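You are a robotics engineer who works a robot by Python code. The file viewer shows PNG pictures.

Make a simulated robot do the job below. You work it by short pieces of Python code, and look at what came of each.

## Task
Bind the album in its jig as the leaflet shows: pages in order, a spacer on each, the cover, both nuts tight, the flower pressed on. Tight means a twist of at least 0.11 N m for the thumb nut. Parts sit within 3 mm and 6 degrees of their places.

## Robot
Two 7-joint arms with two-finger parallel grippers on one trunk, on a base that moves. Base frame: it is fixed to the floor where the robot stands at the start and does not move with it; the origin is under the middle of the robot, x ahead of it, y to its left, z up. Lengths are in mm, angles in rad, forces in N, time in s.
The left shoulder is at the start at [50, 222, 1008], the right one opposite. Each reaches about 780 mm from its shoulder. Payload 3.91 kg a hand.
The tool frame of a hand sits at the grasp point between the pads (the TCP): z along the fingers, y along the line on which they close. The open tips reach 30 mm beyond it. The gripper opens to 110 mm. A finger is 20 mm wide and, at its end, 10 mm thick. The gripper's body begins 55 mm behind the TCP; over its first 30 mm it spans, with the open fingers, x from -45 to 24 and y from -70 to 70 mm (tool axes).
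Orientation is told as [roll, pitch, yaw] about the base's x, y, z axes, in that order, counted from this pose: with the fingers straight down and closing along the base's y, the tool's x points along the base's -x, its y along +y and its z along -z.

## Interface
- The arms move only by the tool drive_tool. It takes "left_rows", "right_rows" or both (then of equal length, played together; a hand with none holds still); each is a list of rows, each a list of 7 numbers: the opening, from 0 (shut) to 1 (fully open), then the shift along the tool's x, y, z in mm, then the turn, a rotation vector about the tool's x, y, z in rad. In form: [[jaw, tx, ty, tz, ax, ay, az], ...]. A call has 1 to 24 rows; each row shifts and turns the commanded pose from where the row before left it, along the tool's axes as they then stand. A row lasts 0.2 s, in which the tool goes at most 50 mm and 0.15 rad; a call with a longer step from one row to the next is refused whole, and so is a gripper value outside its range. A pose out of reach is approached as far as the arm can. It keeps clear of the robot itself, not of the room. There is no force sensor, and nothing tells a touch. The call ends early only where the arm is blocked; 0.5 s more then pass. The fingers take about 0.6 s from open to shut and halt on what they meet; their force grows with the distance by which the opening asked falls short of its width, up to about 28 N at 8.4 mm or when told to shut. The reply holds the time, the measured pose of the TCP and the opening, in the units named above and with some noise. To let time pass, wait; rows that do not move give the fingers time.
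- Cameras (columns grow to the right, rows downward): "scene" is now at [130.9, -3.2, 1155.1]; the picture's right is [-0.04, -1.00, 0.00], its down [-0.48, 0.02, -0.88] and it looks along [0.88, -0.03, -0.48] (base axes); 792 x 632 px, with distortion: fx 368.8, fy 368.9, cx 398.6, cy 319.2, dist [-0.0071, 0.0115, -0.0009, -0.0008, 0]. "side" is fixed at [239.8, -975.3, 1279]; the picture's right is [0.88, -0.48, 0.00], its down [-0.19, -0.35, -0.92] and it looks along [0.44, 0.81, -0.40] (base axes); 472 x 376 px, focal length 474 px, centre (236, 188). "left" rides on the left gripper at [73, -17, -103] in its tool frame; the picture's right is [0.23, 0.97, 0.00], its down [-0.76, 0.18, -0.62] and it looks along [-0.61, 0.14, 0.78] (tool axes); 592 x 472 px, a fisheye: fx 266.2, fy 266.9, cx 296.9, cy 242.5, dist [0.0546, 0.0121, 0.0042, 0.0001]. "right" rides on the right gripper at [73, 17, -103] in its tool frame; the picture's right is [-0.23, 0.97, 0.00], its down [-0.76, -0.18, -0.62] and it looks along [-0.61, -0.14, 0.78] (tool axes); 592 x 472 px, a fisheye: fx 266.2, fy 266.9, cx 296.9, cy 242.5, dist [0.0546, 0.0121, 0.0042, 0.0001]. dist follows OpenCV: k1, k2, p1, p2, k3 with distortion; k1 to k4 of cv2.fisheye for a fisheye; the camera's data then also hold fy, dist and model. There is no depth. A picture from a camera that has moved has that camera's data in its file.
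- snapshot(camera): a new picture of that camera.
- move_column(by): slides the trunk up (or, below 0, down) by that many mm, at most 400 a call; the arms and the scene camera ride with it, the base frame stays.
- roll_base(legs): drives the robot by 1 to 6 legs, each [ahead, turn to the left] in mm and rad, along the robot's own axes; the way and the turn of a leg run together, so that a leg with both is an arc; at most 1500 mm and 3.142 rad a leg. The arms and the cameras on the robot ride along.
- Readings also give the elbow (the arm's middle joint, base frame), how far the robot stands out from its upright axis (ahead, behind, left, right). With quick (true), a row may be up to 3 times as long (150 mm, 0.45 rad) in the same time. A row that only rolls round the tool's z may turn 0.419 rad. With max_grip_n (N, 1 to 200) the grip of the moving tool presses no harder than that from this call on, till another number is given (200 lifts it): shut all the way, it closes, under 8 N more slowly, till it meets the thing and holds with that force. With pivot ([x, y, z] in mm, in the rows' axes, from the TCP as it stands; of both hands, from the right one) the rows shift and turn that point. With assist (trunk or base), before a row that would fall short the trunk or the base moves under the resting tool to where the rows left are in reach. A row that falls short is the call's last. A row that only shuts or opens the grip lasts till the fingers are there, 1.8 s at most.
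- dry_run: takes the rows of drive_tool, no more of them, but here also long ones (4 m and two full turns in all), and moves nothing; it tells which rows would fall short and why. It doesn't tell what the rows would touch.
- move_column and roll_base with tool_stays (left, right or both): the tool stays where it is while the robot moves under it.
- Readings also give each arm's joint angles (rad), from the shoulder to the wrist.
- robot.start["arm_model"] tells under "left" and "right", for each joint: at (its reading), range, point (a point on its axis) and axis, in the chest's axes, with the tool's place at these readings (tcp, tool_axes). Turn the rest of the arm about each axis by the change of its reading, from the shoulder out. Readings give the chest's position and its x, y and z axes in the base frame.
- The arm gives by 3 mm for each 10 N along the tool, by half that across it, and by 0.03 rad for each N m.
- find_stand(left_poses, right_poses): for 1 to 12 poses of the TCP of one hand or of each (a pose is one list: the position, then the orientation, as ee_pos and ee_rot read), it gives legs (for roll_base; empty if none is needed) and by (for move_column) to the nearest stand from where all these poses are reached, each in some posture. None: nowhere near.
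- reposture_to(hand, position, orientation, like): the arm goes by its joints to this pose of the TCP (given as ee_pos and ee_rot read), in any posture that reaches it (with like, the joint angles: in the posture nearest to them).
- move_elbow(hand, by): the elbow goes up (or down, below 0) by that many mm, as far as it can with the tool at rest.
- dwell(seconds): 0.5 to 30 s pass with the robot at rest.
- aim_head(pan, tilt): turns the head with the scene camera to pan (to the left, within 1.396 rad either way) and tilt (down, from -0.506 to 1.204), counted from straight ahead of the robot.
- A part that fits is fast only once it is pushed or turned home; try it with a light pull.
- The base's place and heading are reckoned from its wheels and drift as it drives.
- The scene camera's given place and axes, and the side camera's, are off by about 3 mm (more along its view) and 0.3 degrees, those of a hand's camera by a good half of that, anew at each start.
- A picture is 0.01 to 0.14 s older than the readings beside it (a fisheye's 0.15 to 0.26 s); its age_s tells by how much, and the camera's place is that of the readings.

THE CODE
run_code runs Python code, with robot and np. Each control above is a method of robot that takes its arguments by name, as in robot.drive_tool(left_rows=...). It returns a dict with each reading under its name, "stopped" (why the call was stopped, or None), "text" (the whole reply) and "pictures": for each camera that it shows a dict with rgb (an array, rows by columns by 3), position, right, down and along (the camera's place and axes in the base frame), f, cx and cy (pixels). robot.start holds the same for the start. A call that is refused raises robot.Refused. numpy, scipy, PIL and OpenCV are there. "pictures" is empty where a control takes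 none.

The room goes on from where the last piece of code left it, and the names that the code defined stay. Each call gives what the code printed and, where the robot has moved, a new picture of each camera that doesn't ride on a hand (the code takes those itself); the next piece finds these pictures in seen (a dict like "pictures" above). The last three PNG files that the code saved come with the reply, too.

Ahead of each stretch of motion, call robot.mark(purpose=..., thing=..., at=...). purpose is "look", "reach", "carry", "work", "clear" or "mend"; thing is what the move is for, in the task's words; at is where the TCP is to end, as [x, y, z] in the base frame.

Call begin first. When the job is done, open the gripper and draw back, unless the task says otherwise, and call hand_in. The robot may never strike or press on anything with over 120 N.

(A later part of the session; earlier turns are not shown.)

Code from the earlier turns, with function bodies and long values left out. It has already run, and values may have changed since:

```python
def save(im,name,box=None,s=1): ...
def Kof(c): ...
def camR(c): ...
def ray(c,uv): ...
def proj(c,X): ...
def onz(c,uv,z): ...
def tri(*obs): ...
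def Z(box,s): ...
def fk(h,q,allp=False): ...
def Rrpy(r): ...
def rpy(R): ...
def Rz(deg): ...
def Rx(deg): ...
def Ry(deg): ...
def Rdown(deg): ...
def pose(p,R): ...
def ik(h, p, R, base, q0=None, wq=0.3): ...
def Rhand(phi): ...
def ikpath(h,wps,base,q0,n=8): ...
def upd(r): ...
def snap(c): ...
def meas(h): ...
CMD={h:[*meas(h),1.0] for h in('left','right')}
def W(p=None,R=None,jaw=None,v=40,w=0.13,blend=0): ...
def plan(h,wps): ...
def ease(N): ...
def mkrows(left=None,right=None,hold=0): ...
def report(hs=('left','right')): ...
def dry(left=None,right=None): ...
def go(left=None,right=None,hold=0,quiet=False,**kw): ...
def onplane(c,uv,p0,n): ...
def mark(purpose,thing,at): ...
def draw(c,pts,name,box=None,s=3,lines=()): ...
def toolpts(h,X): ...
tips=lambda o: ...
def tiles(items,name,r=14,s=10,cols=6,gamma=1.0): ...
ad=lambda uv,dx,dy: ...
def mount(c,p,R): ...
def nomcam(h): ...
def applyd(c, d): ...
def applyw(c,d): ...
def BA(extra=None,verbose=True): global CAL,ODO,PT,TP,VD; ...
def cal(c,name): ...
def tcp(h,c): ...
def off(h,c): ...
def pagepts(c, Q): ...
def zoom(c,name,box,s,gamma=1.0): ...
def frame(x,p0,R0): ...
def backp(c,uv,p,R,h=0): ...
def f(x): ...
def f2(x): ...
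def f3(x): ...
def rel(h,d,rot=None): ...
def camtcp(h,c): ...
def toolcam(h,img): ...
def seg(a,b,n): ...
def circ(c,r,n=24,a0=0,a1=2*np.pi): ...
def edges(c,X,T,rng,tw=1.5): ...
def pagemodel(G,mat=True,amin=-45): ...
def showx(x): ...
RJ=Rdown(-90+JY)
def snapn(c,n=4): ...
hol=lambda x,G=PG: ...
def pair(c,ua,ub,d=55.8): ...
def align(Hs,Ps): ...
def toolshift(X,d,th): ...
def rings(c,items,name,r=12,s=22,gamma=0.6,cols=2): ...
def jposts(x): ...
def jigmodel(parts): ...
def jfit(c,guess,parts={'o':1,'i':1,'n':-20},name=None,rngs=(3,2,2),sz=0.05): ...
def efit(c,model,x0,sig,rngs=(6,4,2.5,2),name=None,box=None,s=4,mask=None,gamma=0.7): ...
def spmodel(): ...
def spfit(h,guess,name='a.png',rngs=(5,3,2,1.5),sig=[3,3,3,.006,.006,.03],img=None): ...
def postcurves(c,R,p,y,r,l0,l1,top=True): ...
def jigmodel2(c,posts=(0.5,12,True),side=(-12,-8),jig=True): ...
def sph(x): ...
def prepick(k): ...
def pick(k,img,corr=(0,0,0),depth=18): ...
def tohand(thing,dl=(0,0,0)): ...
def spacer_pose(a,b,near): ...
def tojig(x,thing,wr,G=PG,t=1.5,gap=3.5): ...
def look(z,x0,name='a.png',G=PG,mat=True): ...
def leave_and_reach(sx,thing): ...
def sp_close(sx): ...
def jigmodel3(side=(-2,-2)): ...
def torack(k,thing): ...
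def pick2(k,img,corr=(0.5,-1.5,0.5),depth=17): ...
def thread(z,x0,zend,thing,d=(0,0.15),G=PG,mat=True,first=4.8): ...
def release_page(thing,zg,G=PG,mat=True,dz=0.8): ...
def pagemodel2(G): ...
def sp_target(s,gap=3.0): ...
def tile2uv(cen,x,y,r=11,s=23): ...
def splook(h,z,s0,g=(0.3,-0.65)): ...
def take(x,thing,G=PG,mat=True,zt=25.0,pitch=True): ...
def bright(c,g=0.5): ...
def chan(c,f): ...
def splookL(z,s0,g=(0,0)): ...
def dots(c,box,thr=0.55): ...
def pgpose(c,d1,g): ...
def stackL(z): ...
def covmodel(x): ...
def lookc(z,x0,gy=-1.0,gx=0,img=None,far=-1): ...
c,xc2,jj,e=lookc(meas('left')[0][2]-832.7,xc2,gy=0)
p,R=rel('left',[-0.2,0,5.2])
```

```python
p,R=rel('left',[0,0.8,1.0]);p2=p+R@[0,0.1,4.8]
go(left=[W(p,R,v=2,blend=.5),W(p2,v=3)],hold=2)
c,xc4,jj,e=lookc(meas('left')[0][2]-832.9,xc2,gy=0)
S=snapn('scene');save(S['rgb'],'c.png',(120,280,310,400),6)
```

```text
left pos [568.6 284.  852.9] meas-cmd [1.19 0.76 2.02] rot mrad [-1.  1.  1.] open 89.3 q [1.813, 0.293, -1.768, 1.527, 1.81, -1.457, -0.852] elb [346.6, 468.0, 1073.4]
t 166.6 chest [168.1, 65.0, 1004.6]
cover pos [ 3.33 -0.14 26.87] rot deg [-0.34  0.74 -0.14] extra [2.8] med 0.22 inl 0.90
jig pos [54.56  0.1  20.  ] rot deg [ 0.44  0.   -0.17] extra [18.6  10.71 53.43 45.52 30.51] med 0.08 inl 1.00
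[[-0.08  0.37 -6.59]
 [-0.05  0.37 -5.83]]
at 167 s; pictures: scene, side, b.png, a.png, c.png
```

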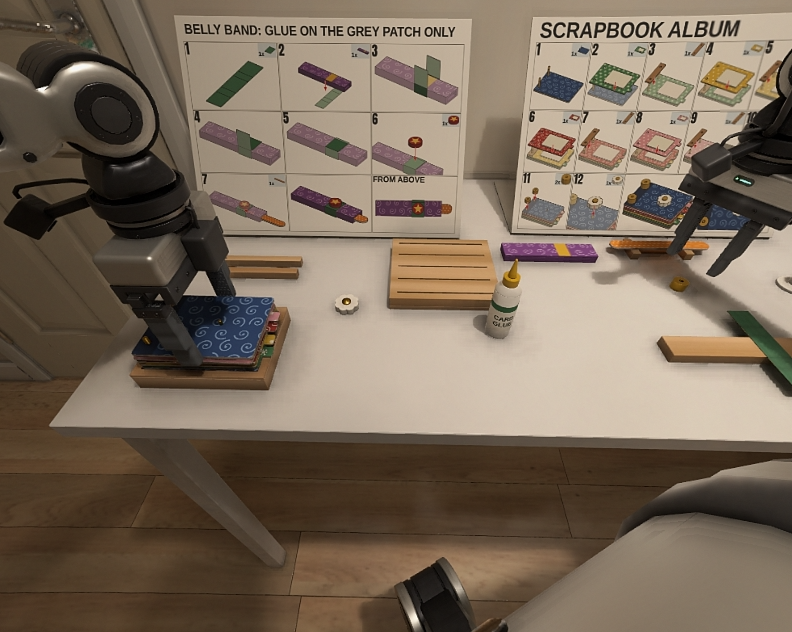

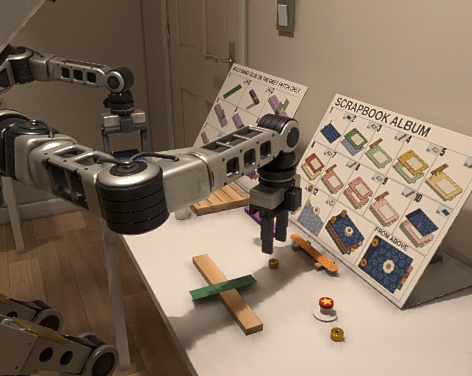

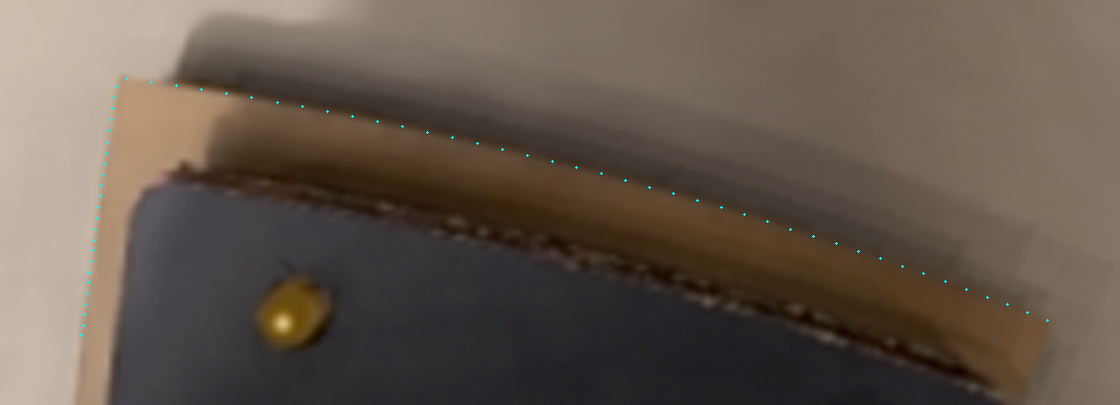

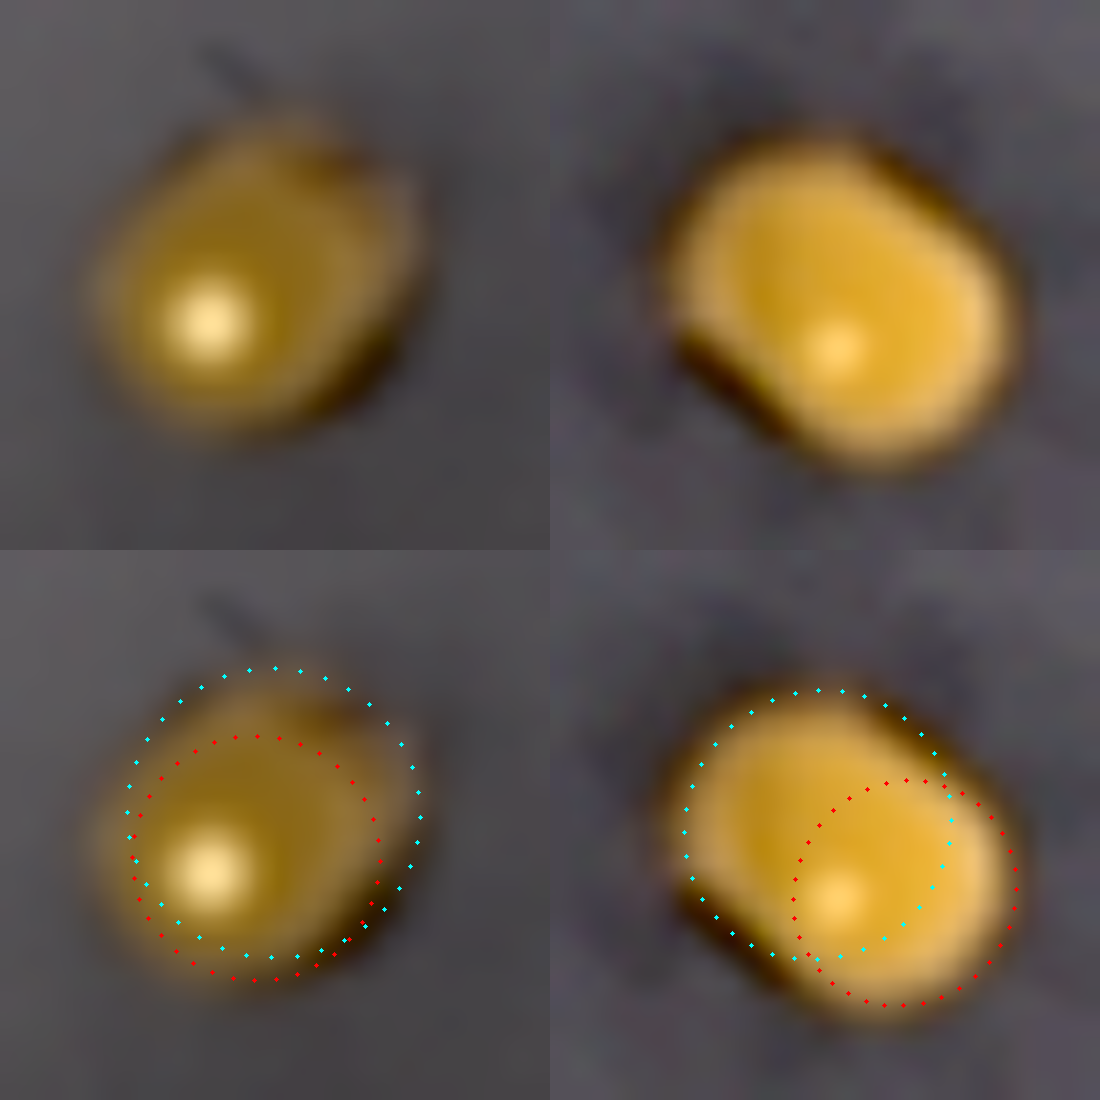

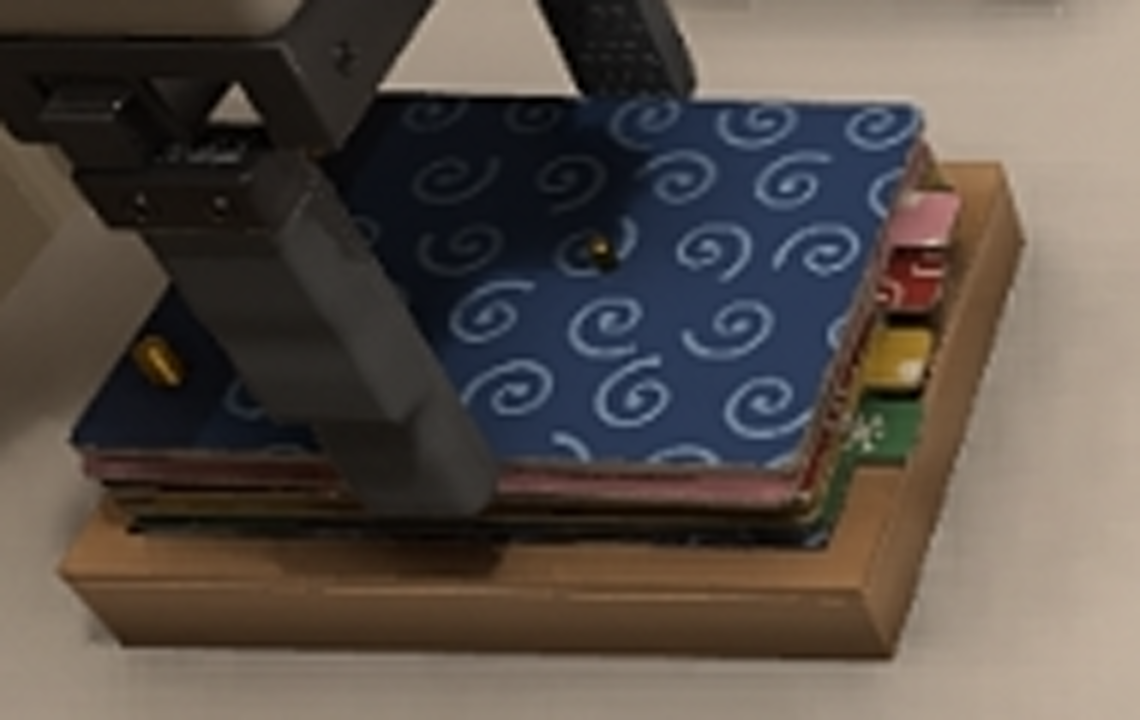

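```python
R44=snapn('right',8);cr=toolcam('right',R44)
save(R44['rgb'],'a.png',None,2)
pm,Rm_=meas('right');n0=Rm_.T@(PT['nut1']-pm);print(n0,proj(cr,n0))
u=proj(cr,n0);tiles([(cr,u)],'b.png',r=35,s=14,cols=1,gamma=0.8)
```

```text
[ 2.39 -3.9  59.38] [290.4  172.12]
at 167 s; pictures: a.png, b.png
```

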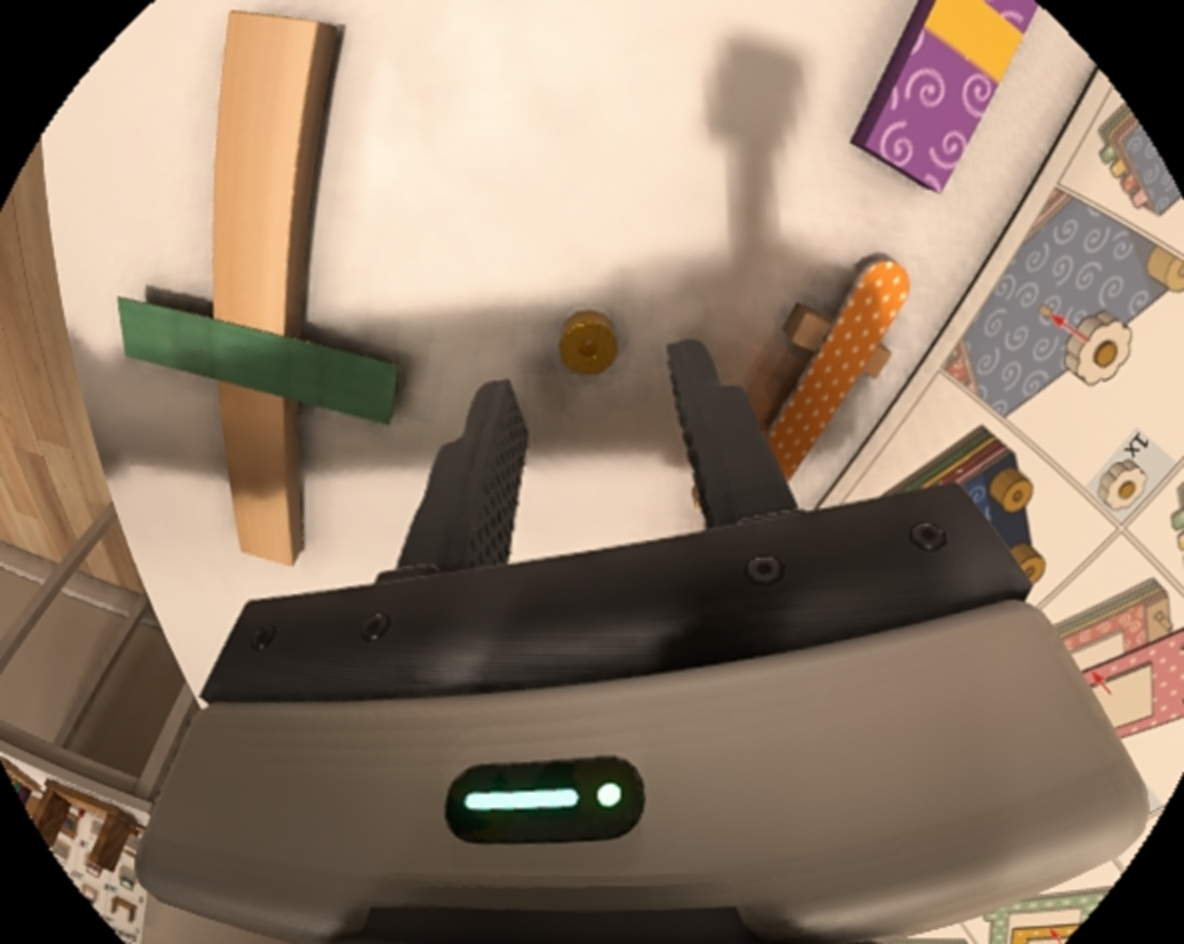

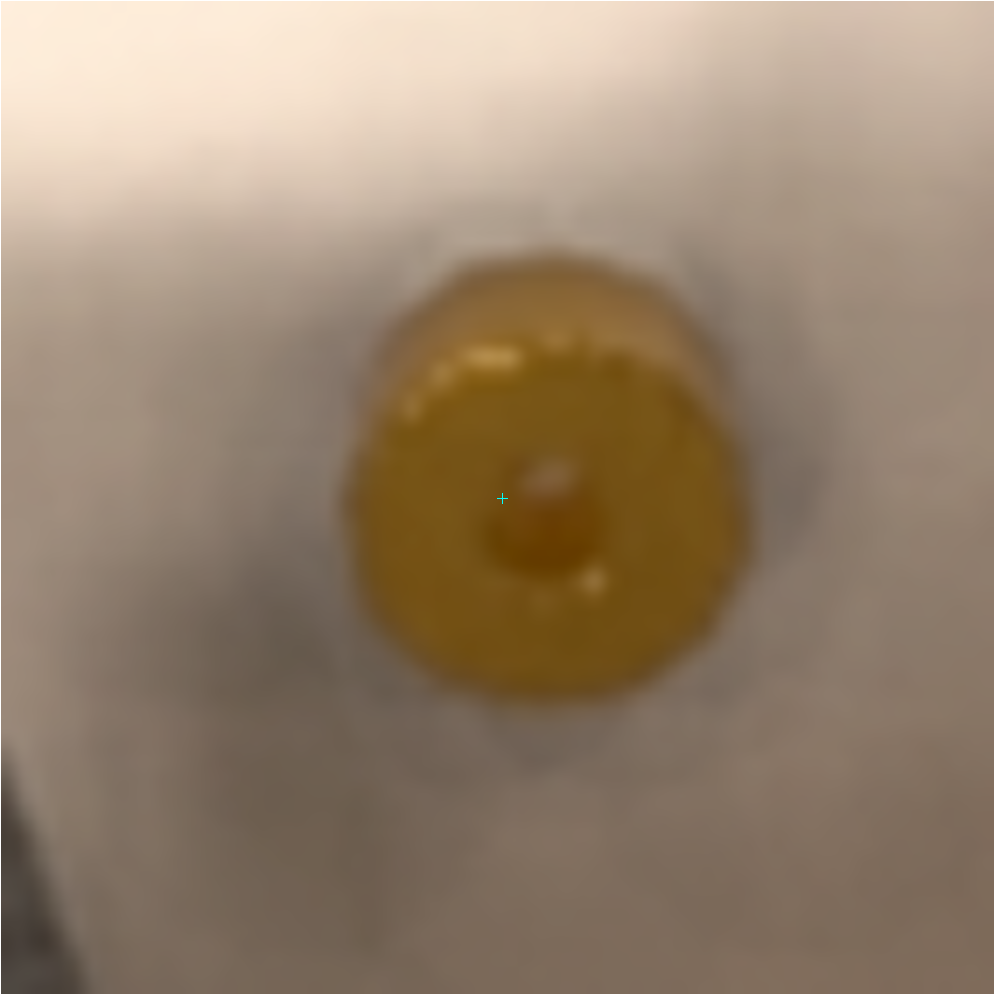

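```python
def nutmodel(c,held=False):
    # x: centre of bottom (3), radius, height
    def m(x):
        v=np.array(c['position'])-x[:3];az=np.arctan2(v[1],v[0]);top=x[:3]-[0,0,x[4]]
        if held: S=[circ(x[:3],x[3],14,-0.9,1.0),circ(top,x[3],14,np.pi-0.9,np.pi+1.0)]
        else: S=[circ(x[:3],x[3],20,az-1.2,az+1.3),circ(top,x[3],26,az+np.pi-1.55,az+np.pi+1.65)]
        return np.vstack([a for a,b in S]),np.vstack([b for a,b in S])
    return m
def brass(c): return chan(c,lambda r,g,b:60+330*(r-b)/(r+b+10)-100)
zb=meas('right')[0][2]-779.7
for cc_,nm in((cr,'a.png'),(brass(cr),'b.png')):
    xn=efit(cc_,nutmodel(cr),[1,-2,zb,10,13],[3,3,.01,2,4],rngs=(4,3,2,1.5),name=nm,s=14);print(xn)
xn=xn[0];top=xn[:3]-[0,0,xn[4]]
print(pm+Rm_@top)
S=snapn('scene',6);cs=cal(S,'scene');print(tri((cal(R44,'right'),proj(cr,top)),(cs,(679.7,282.4-1.5))))
tiles([(cs,proj(cs,pm+Rm_@top))],'c.png',r=14,s=20,cols=1)
```

```text
(array([-0.38, -2.36, 72.7 ,  9.78, 11.12]), 0.10009100090388917, 1.0)
(array([-0.26, -2.4 , 72.7 ,  9.21, 11.84]), 0.04628524409123764, 1.0)
[ 674.64 -319.55  791.54]
(array([ 675.87, -321.15,  789.07]), [1.24, 0.75])
at 167 s; pictures: a.png, b.png, c.png
```

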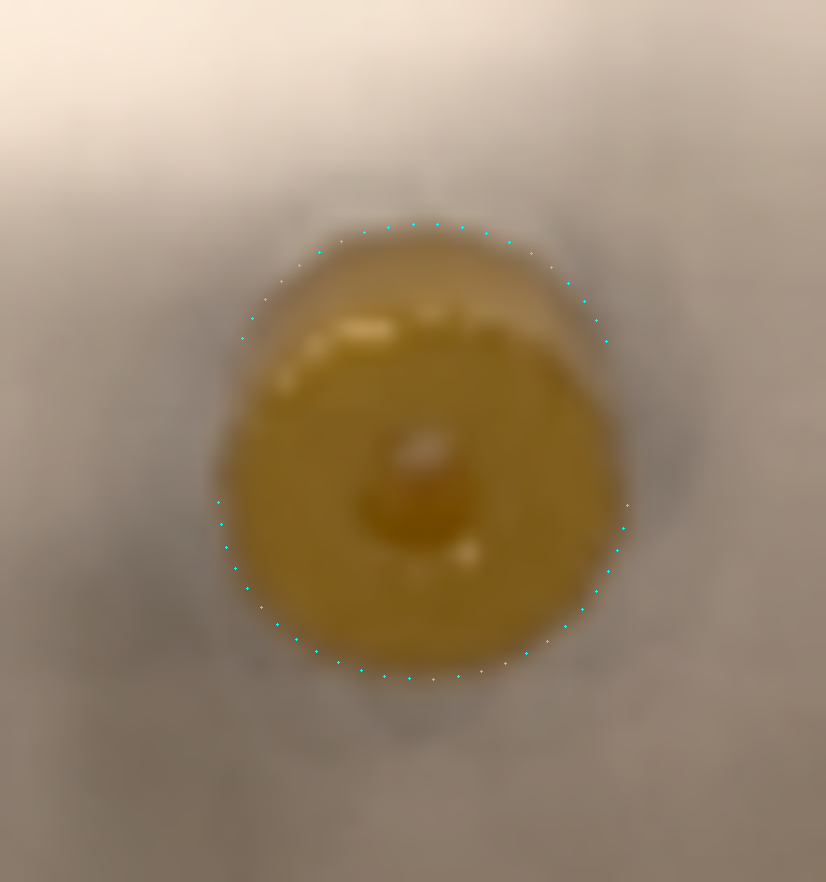

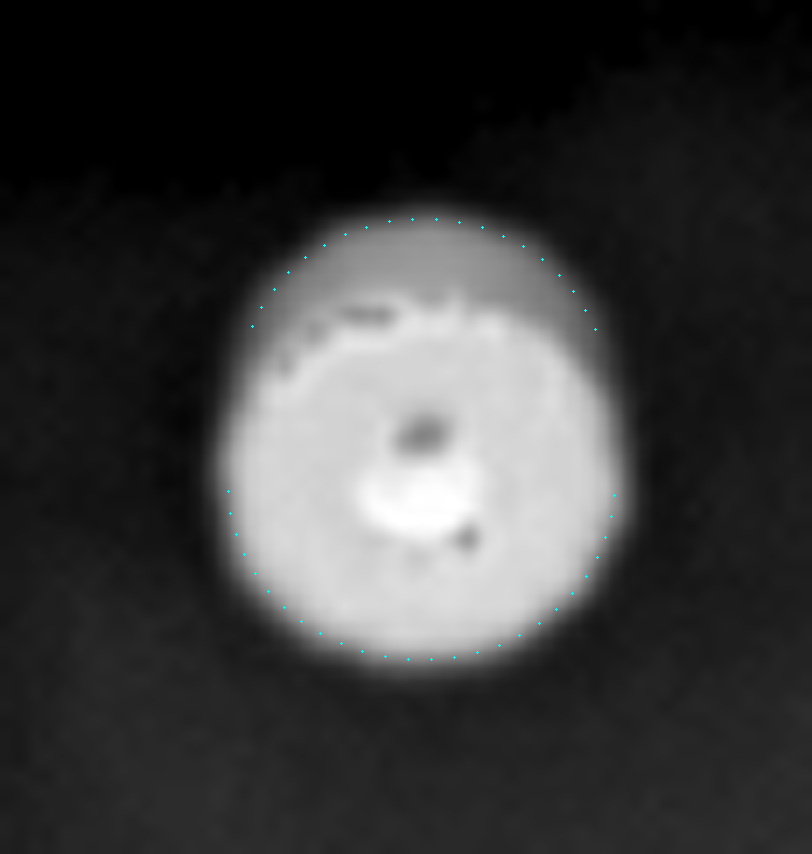

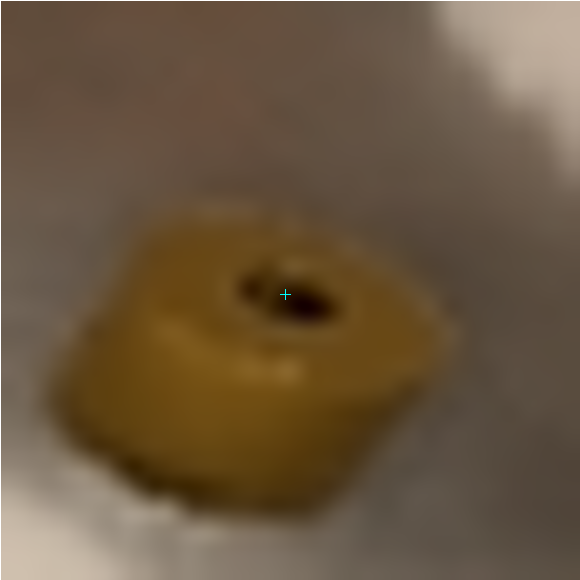

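```python
xn1=xn.copy()
mark('clear','cover',CMD['left'][0])
go(left=[W(jaw=102/110)],hold=2,max_grip_n=200,quiet=True)
p,R=rel('left',[0,0.3,17.5])
mark('reach','pages',p)
go(left=[W(p,R,v=7)],hold=2)
L53=snapn('left',6);c=toolcam('left',L53)
zz=meas('left')[0][2]-832.9
j=jfit(c,[54.5,0,zz],parts={'o':1,'n':-20,'f':0},sz=1.5,name='b.png');print('jig',showx(j))
x=efit(bright(c,.6),covmodel,[3.3,0,j[0][2]+7,0.007,0.007,0,3],[1,1,2,.01,.02,.01,.1],rngs=(3,2,1.5),name='a.png',gamma=1);print('cover',showx(x));print(hol(x[0])-jposts(j[0]))
S=snapn('scene');save(S['rgb'],'c.png',(120,280,310,400),6)
```

```text
left pos [570.  283.3 833.9] meas-cmd [2.3  0.07 0.52] rot mrad [-1.  1.  1.] open 102.3 q [1.784, 0.291, -1.796, 1.532, 1.784, -1.419, -0.846] elb [350.0, 467.7, 1063.4]
t 168.9 chest [168.4, 65.0, 1006.5]
jig pos [54.37  0.03  1.72] rot deg [ 0.44  0.01 -0.26] extra [18.6  10.71 53.43 45.52 30.51] med 0.11 inl 0.91
cover pos [ 3.08 -0.21  8.65] rot deg [ 0.52  0.19 -0.09] extra [2.87] med 0.20 inl 0.78
[[ 0.1  -0.32  6.72]
 [-0.07 -0.32  6.79]]
at 169 s; pictures: scene, side, b.png, a.png, c.png
```

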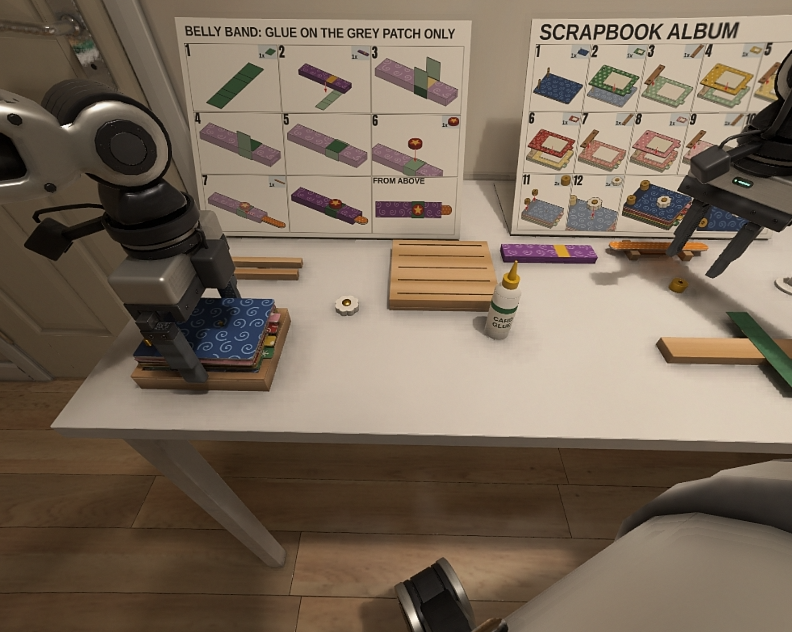

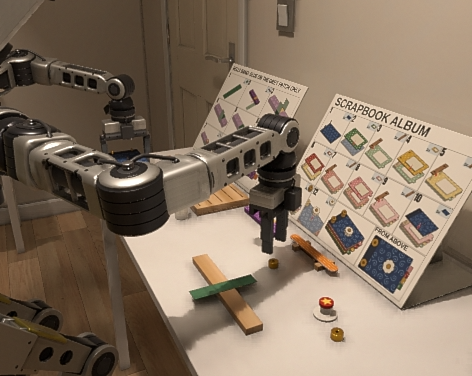

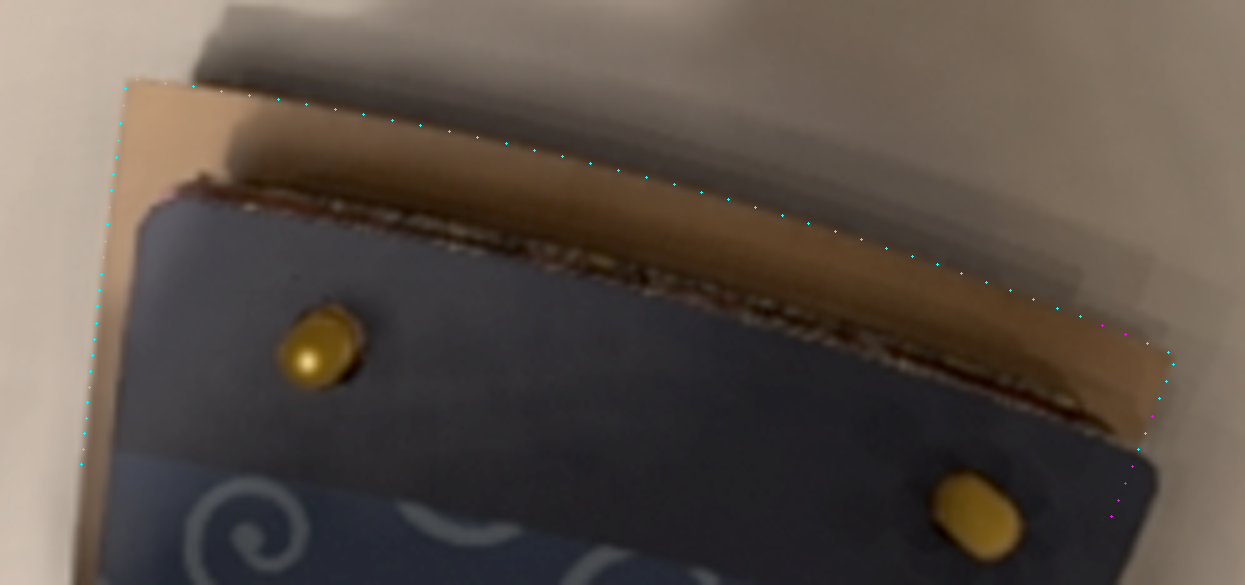

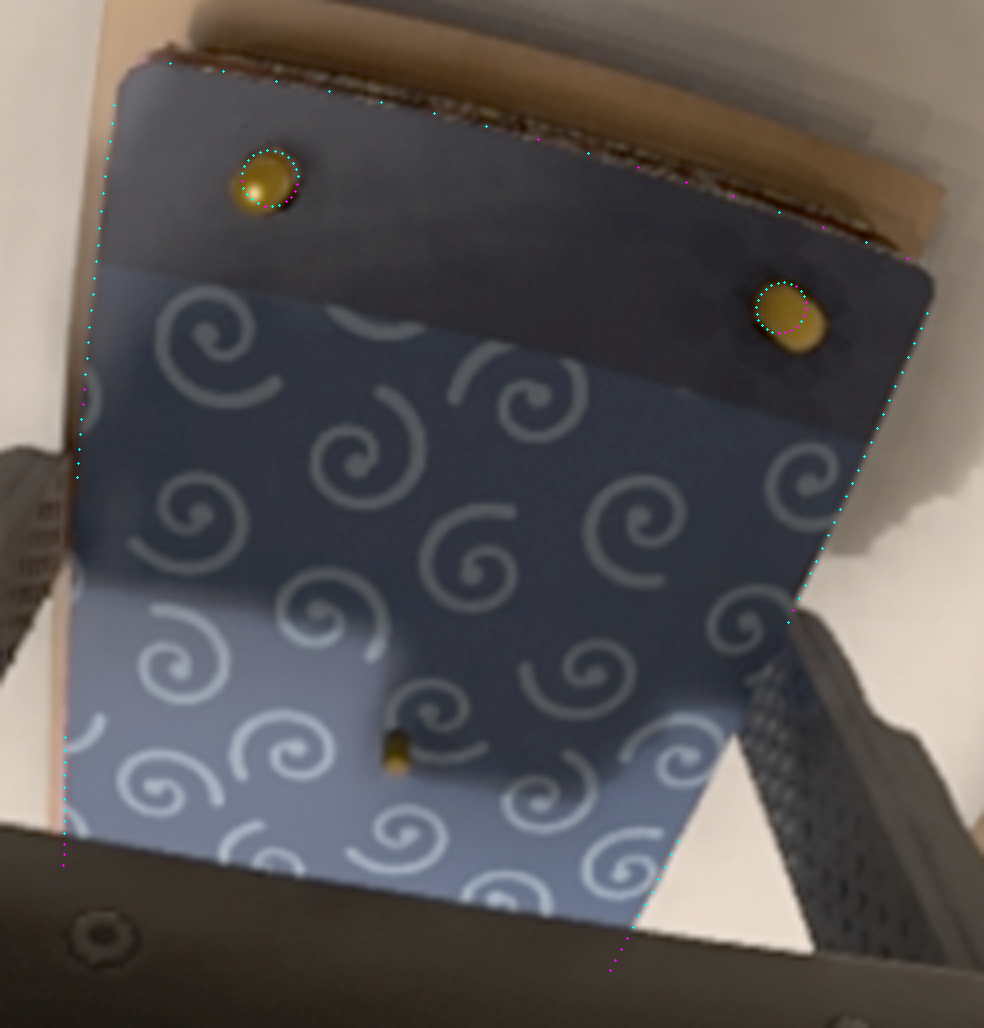

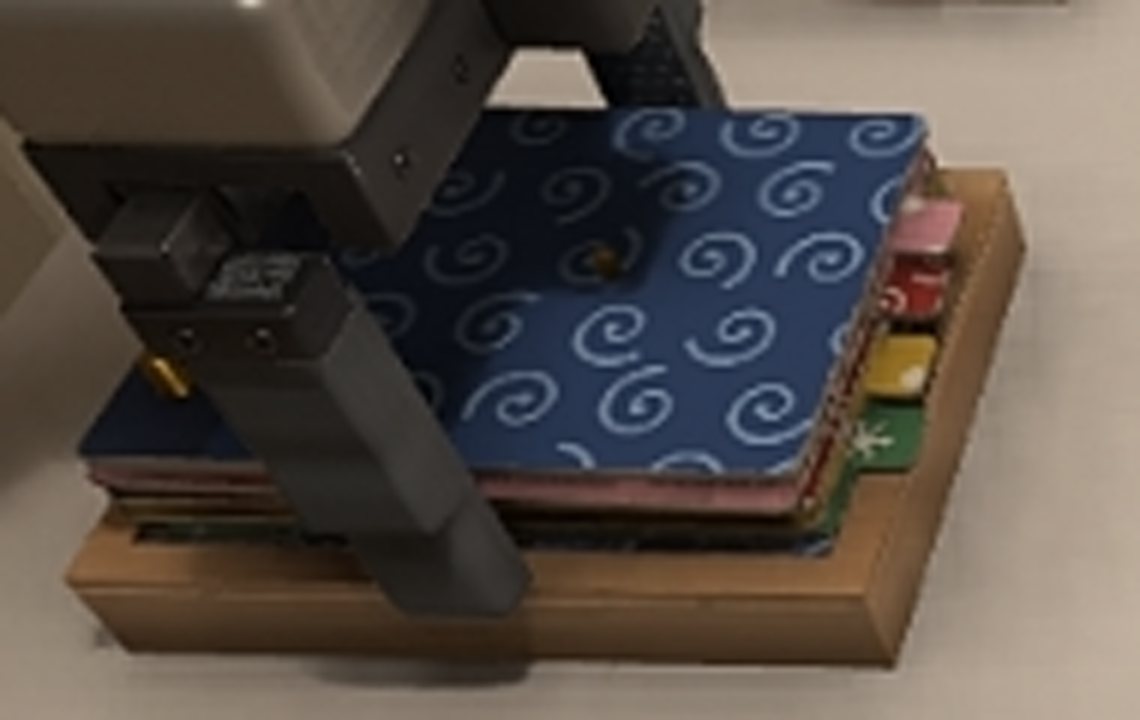

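```python
p,R=rel('left',[0,0.2,0.8])
mark('work','pages',p)
go(left=[W(p,R,jaw=84/110)],hold=3,max_grip_n=6)
L54=snapn('left',6);c=toolcam('left',L54)
j=jfit(c,[54.4,0,1.0],parts={'o':1,'n':-20,'f':12},sz=1.0,name=None);print('jig',showx(j))
x=efit(bright(c,.6),covmodel,[3.1,0,j[0][2]+7,0.007,0.003,0,3],[1,1,2,.01,.02,.01,.1],rngs=(3,2,1.5),name=None,gamma=1);print('cover',showx(x));print(hol(x[0])-jposts(j[0]))
S=snapn('scene');save(S['rgb'],'c.png',(120,280,310,400),6)
```

```text
left pos [569.5 284.6 833.9] meas-cmd [1.6  1.38 1.32] rot mrad [-1.  3.  1.] open 89.7 q [1.782, 0.29, -1.796, 1.532, 1.782, -1.419, -0.846] elb [350.0, 467.7, 1063.4]
t 170.9 chest [168.4, 65.0, 1006.5]
jig pos [54.4  -0.15  0.98] rot deg [ 0.44 -0.   -0.16] extra [18.6  10.71 53.43 45.52 30.51] med 0.06 inl 0.95
cover pos [ 3.39 -0.08  7.77] rot deg [ 0.73  0.05 -0.59] extra [2.8] med 0.21 inl 0.85
[[ 0.08 -0.46  6.61]
 [ 0.5  -0.47  6.89]]
at 171 s; pictures: scene, side, c.png
```

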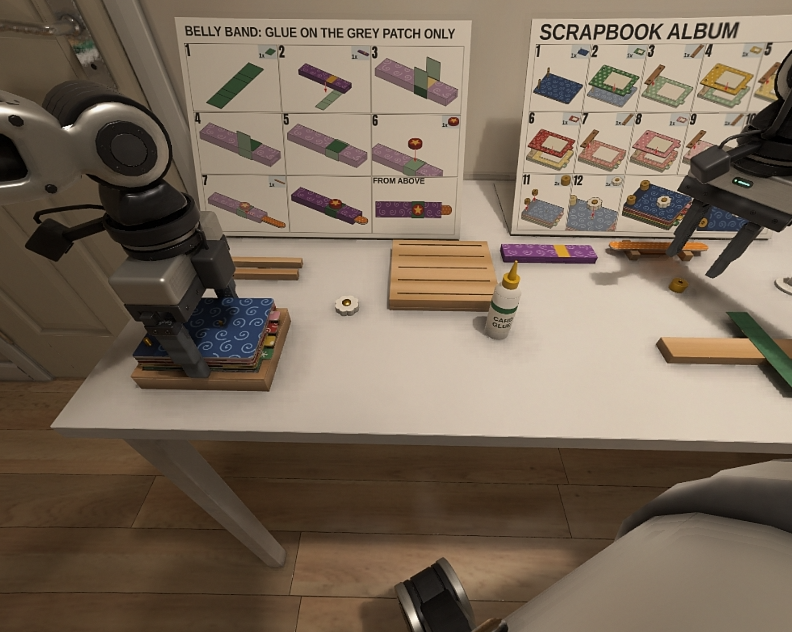

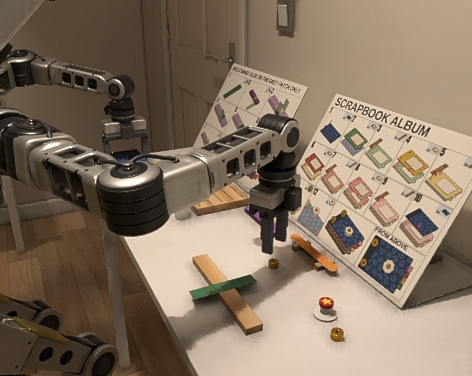

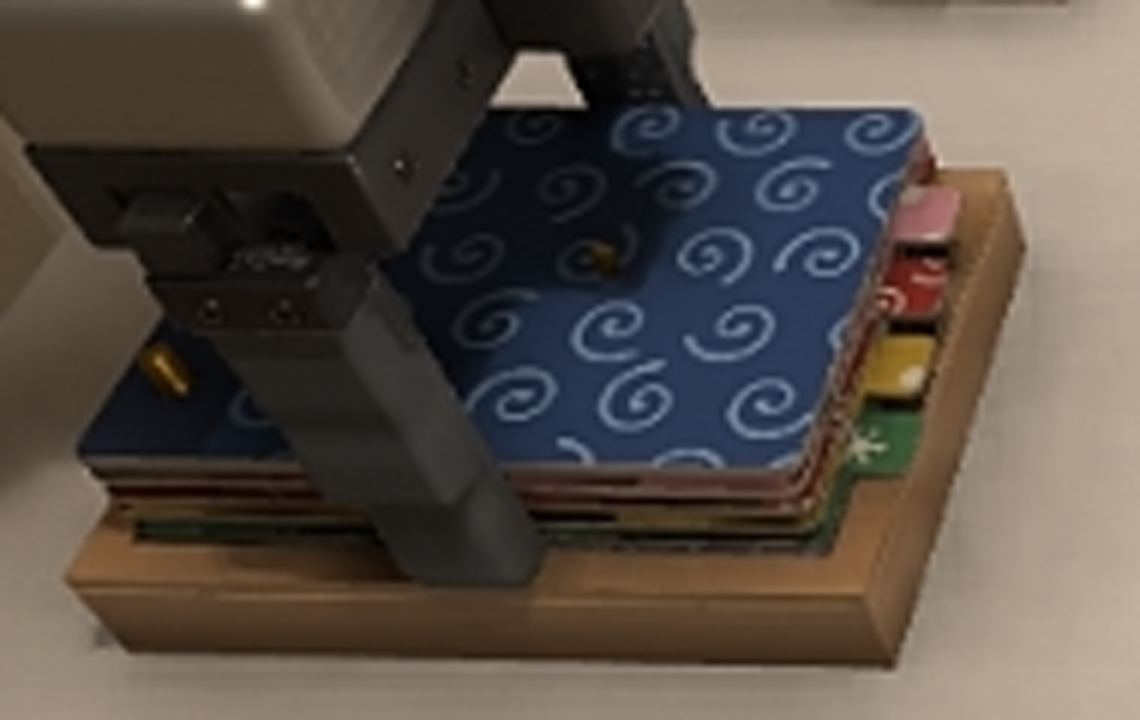

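```python
LW2=np.array([405,490,960.])
mark('clear','pages',LW2)
go(left=[W(jaw=102/110)],hold=2,max_grip_n=200,quiet=True)
R45=snapn('right',6);cr=toolcam('right',R45)
xn=efit(cr,nutmodel(cr),[-0.3,-2.4,73,9.75,11.3],[3,3,1.5,.01,.01],rngs=(3,2,1.5));print(xn);xn=xn[0]
zb=meas('right')[0][2]-779.7
xn=efit(cr,nutmodel(cr),[-0.3,-2.4,zb,9.75,11.3],[3,3,.01,.5,.5],rngs=(3,2,1.5));print(xn);xn=xn[0]
pg,Rg=rel('right',[xn[0],xn[1],xn[2]-33.0])
p0=CMD['left'][0]
mark('reach','thumb nut',pg)
go(left=[W(p0+[0,0,70],v=28,blend=25),W(LW2,RJ,jaw=1.0)],right=[W(pg,Rg,jaw=34/110,v=10)],hold=2)
R46=snapn('right',8);cr=toolcam('right',R46)
xn=efit(cr,nutmodel(cr),[0,0,33,9.75,11.3],[3,3,3,.05,.05],rngs=(4,3,2,1.5),name='a.png',s=10);print(xn);xn=xn[0]
S=snapn('scene');save(S['rgb'],'c.png',(120,280,310,400),6)
```

```text
(array([-0.22, -2.39, 72.52,  9.75, 11.3 ]), 0.0903596595442239, 1.0)
(array([-0.33, -2.42, 72.7 ,  9.8 , 11.15]), 0.08974529173873681, 1.0)
left pos [407.1 489.2 962.1] meas-cmd [ 2.1 -0.8  2.1] rot mrad [-2.  3.  0.] open 109.0 q [2.082, 1.079, -1.716, 1.874, 1.899, -1.792, -1.234] elb [139.3, 576.5, 1082.4]
right pos [ 670.7 -320.4  810.9] meas-cmd [ 0.63 -0.91 -1.4 ] rot mrad [ 2. -2.  0.] open 34.9 q [1.422, 1.784, -1.471, 1.702, -1.543, 1.518, -1.742] elb [395.7, -402.1, 1018.9]
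t 174.6 chest [168.4, 65.0, 1006.5]
(array([-3.79,  3.68, 33.17,  9.74, 11.3 ]), 0.10338957011752392, 1.0)
at 175 s; pictures: scene, side, a.png, c.png
```

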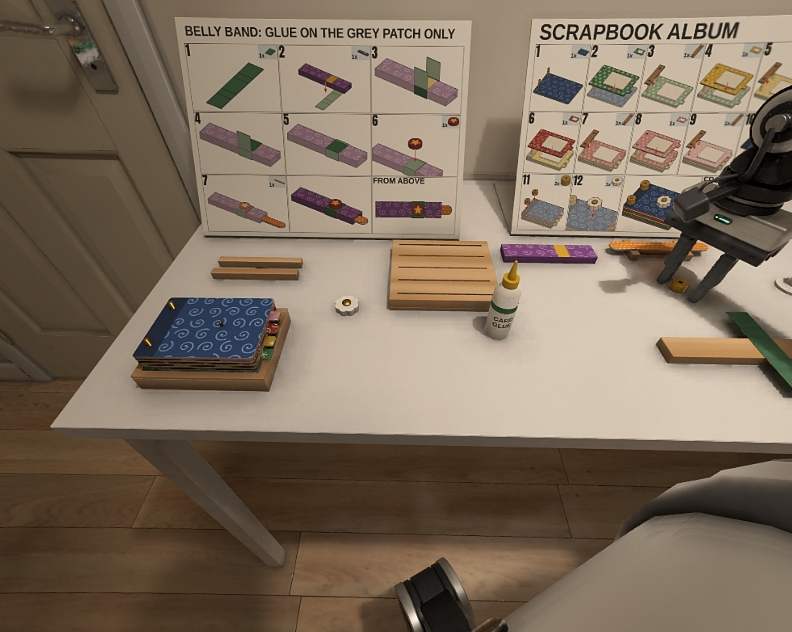

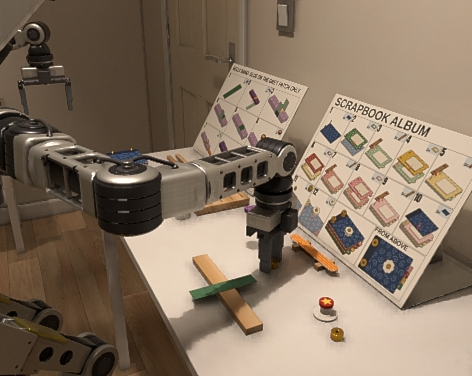

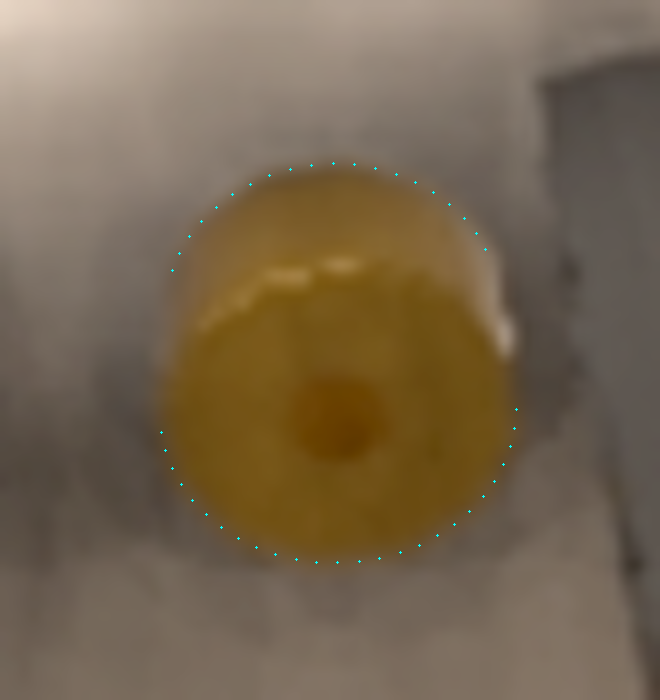

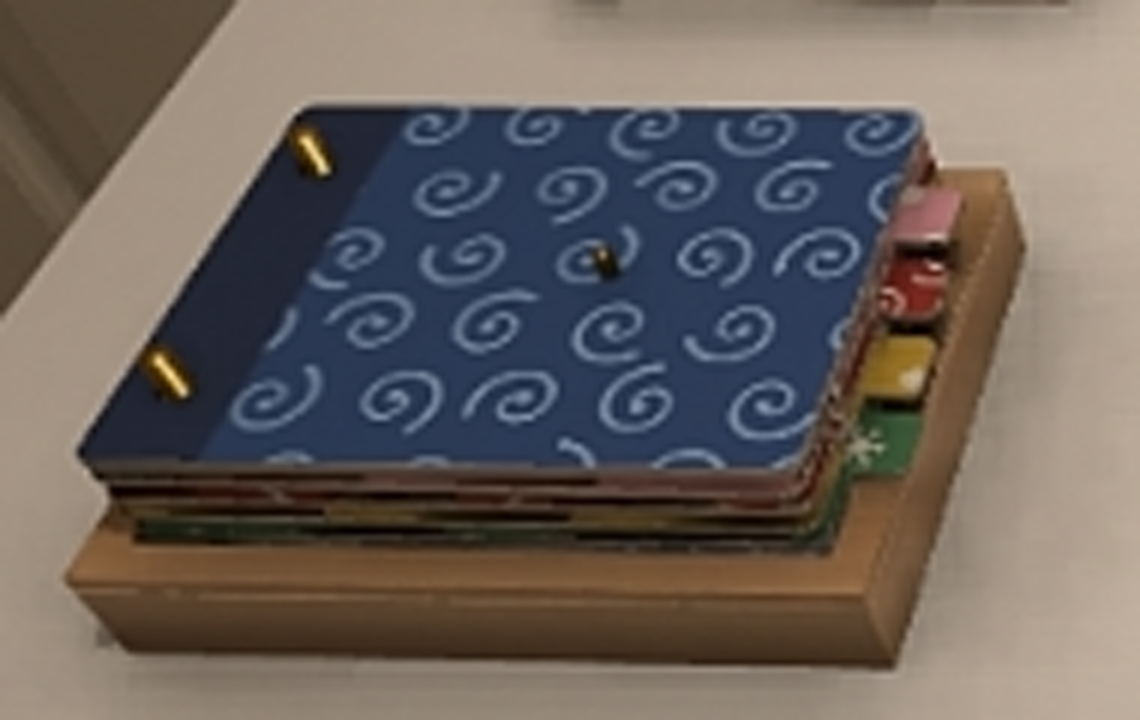

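```python
pg,Rg=rel('right',[-3.5,3.9,0])
go(right=[W(pg,Rg,v=3)],hold=2)
R47=snapn('right',8);cr=toolcam('right',R47)
xn=efit(cr,nutmodel(cr),[0,0,33,9.75,11.3],[3,3,3,.05,.05],rngs=(4,3,2,1.5),name='a.png',s=10,box=(255,165,345,245));print(xn);xn=xn[0]
D_=snapn('side',6);save(D_['rgb'],'b.png',(245,230,305,285),14)
```

```text
right pos [ 674.9 -320.7  811.2] meas-cmd [-0.29 -0.12 -1.1 ] rot mrad [ 2. -2.  1.] open 34.9 q [1.421, 1.77, -1.468, 1.677, -1.545, 1.52, -1.751] elb [395.4, -398.6, 1014.6]
t 175.5 chest [168.3, 65.0, 1006.5]
(array([-0.15, -0.05, 33.27,  9.75, 11.3 ]), 0.06216882561442625, 1.0)
at 176 s; pictures: scene, side, a.png, b.png
```

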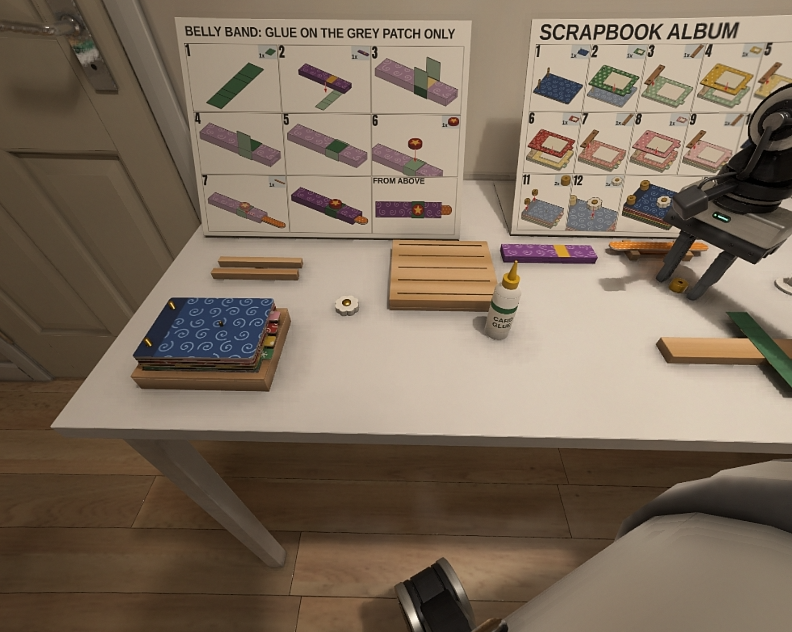

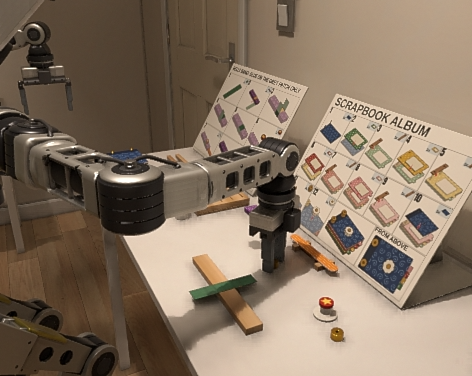

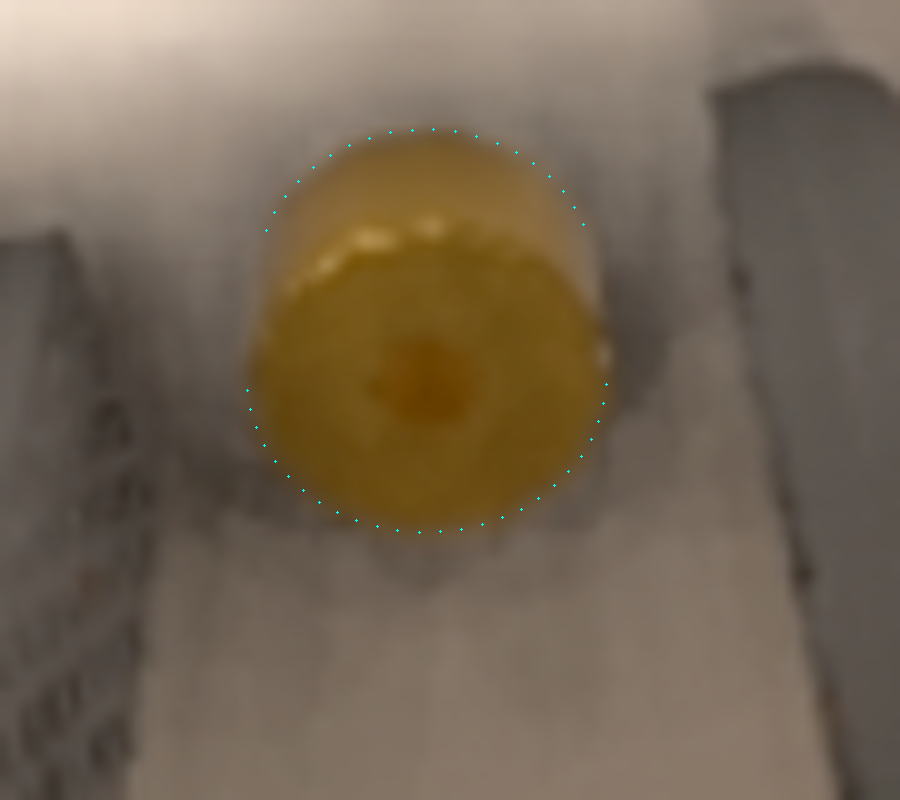

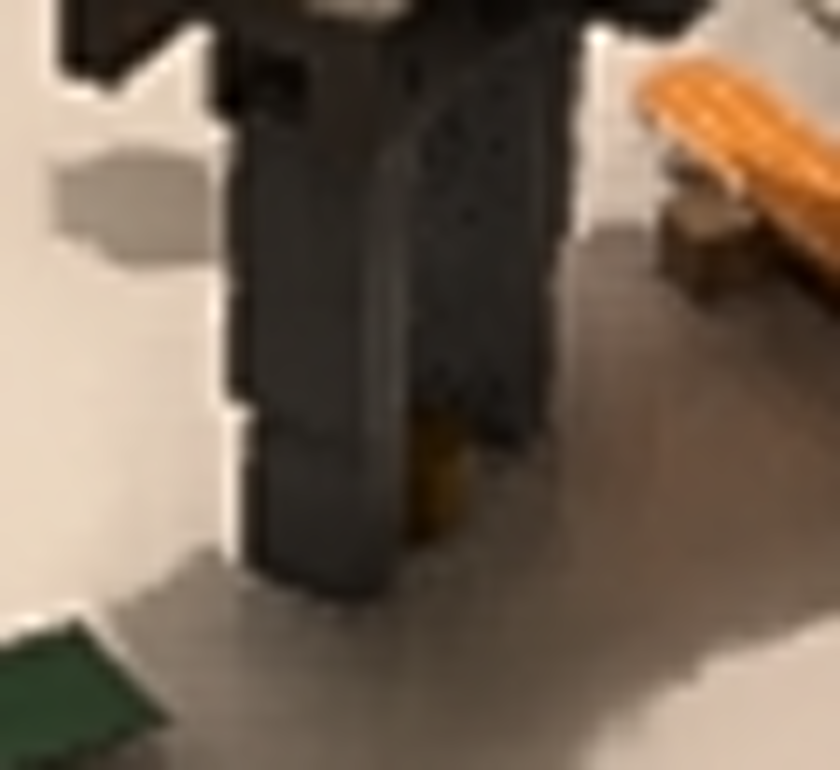

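```python
go(right=[W(jaw=0)],hold=2,max_grip_n=24)
R48=snapn('right',8);cr=toolcam('right',R48)
xn=efit(cr,nutmodel(cr,True),[0,0,33.2,9.75,11.3],[3,3,.5,.3,.05],rngs=(3,2,1.5),name='a.png',s=10,box=(255,165,345,245));print(xn);xn=xn[0]
r=robot.snapshot(camera='right');print(r.keys());print(r['text'][:600])
```

```text
right pos [ 674.8 -320.6  811.1] meas-cmd [-0.39 -0.02 -1.2 ] rot mrad [ 4. -3.  1.] open 18.4 q [1.421, 1.77, -1.468, 1.677, -1.545, 1.52, -1.751] elb [395.4, -398.6, 1014.6]
t 176.9 chest [168.4, 65.0, 1006.5]
(array([-0.29, -0.45, 33.18,  9.76, 11.3 ]), 0.10100147767338928, 1.0)
dict_keys(['stopped', 'text', 'taken', 'pictures'])
taken
at 177 s; pictures: scene, side, a.png
```

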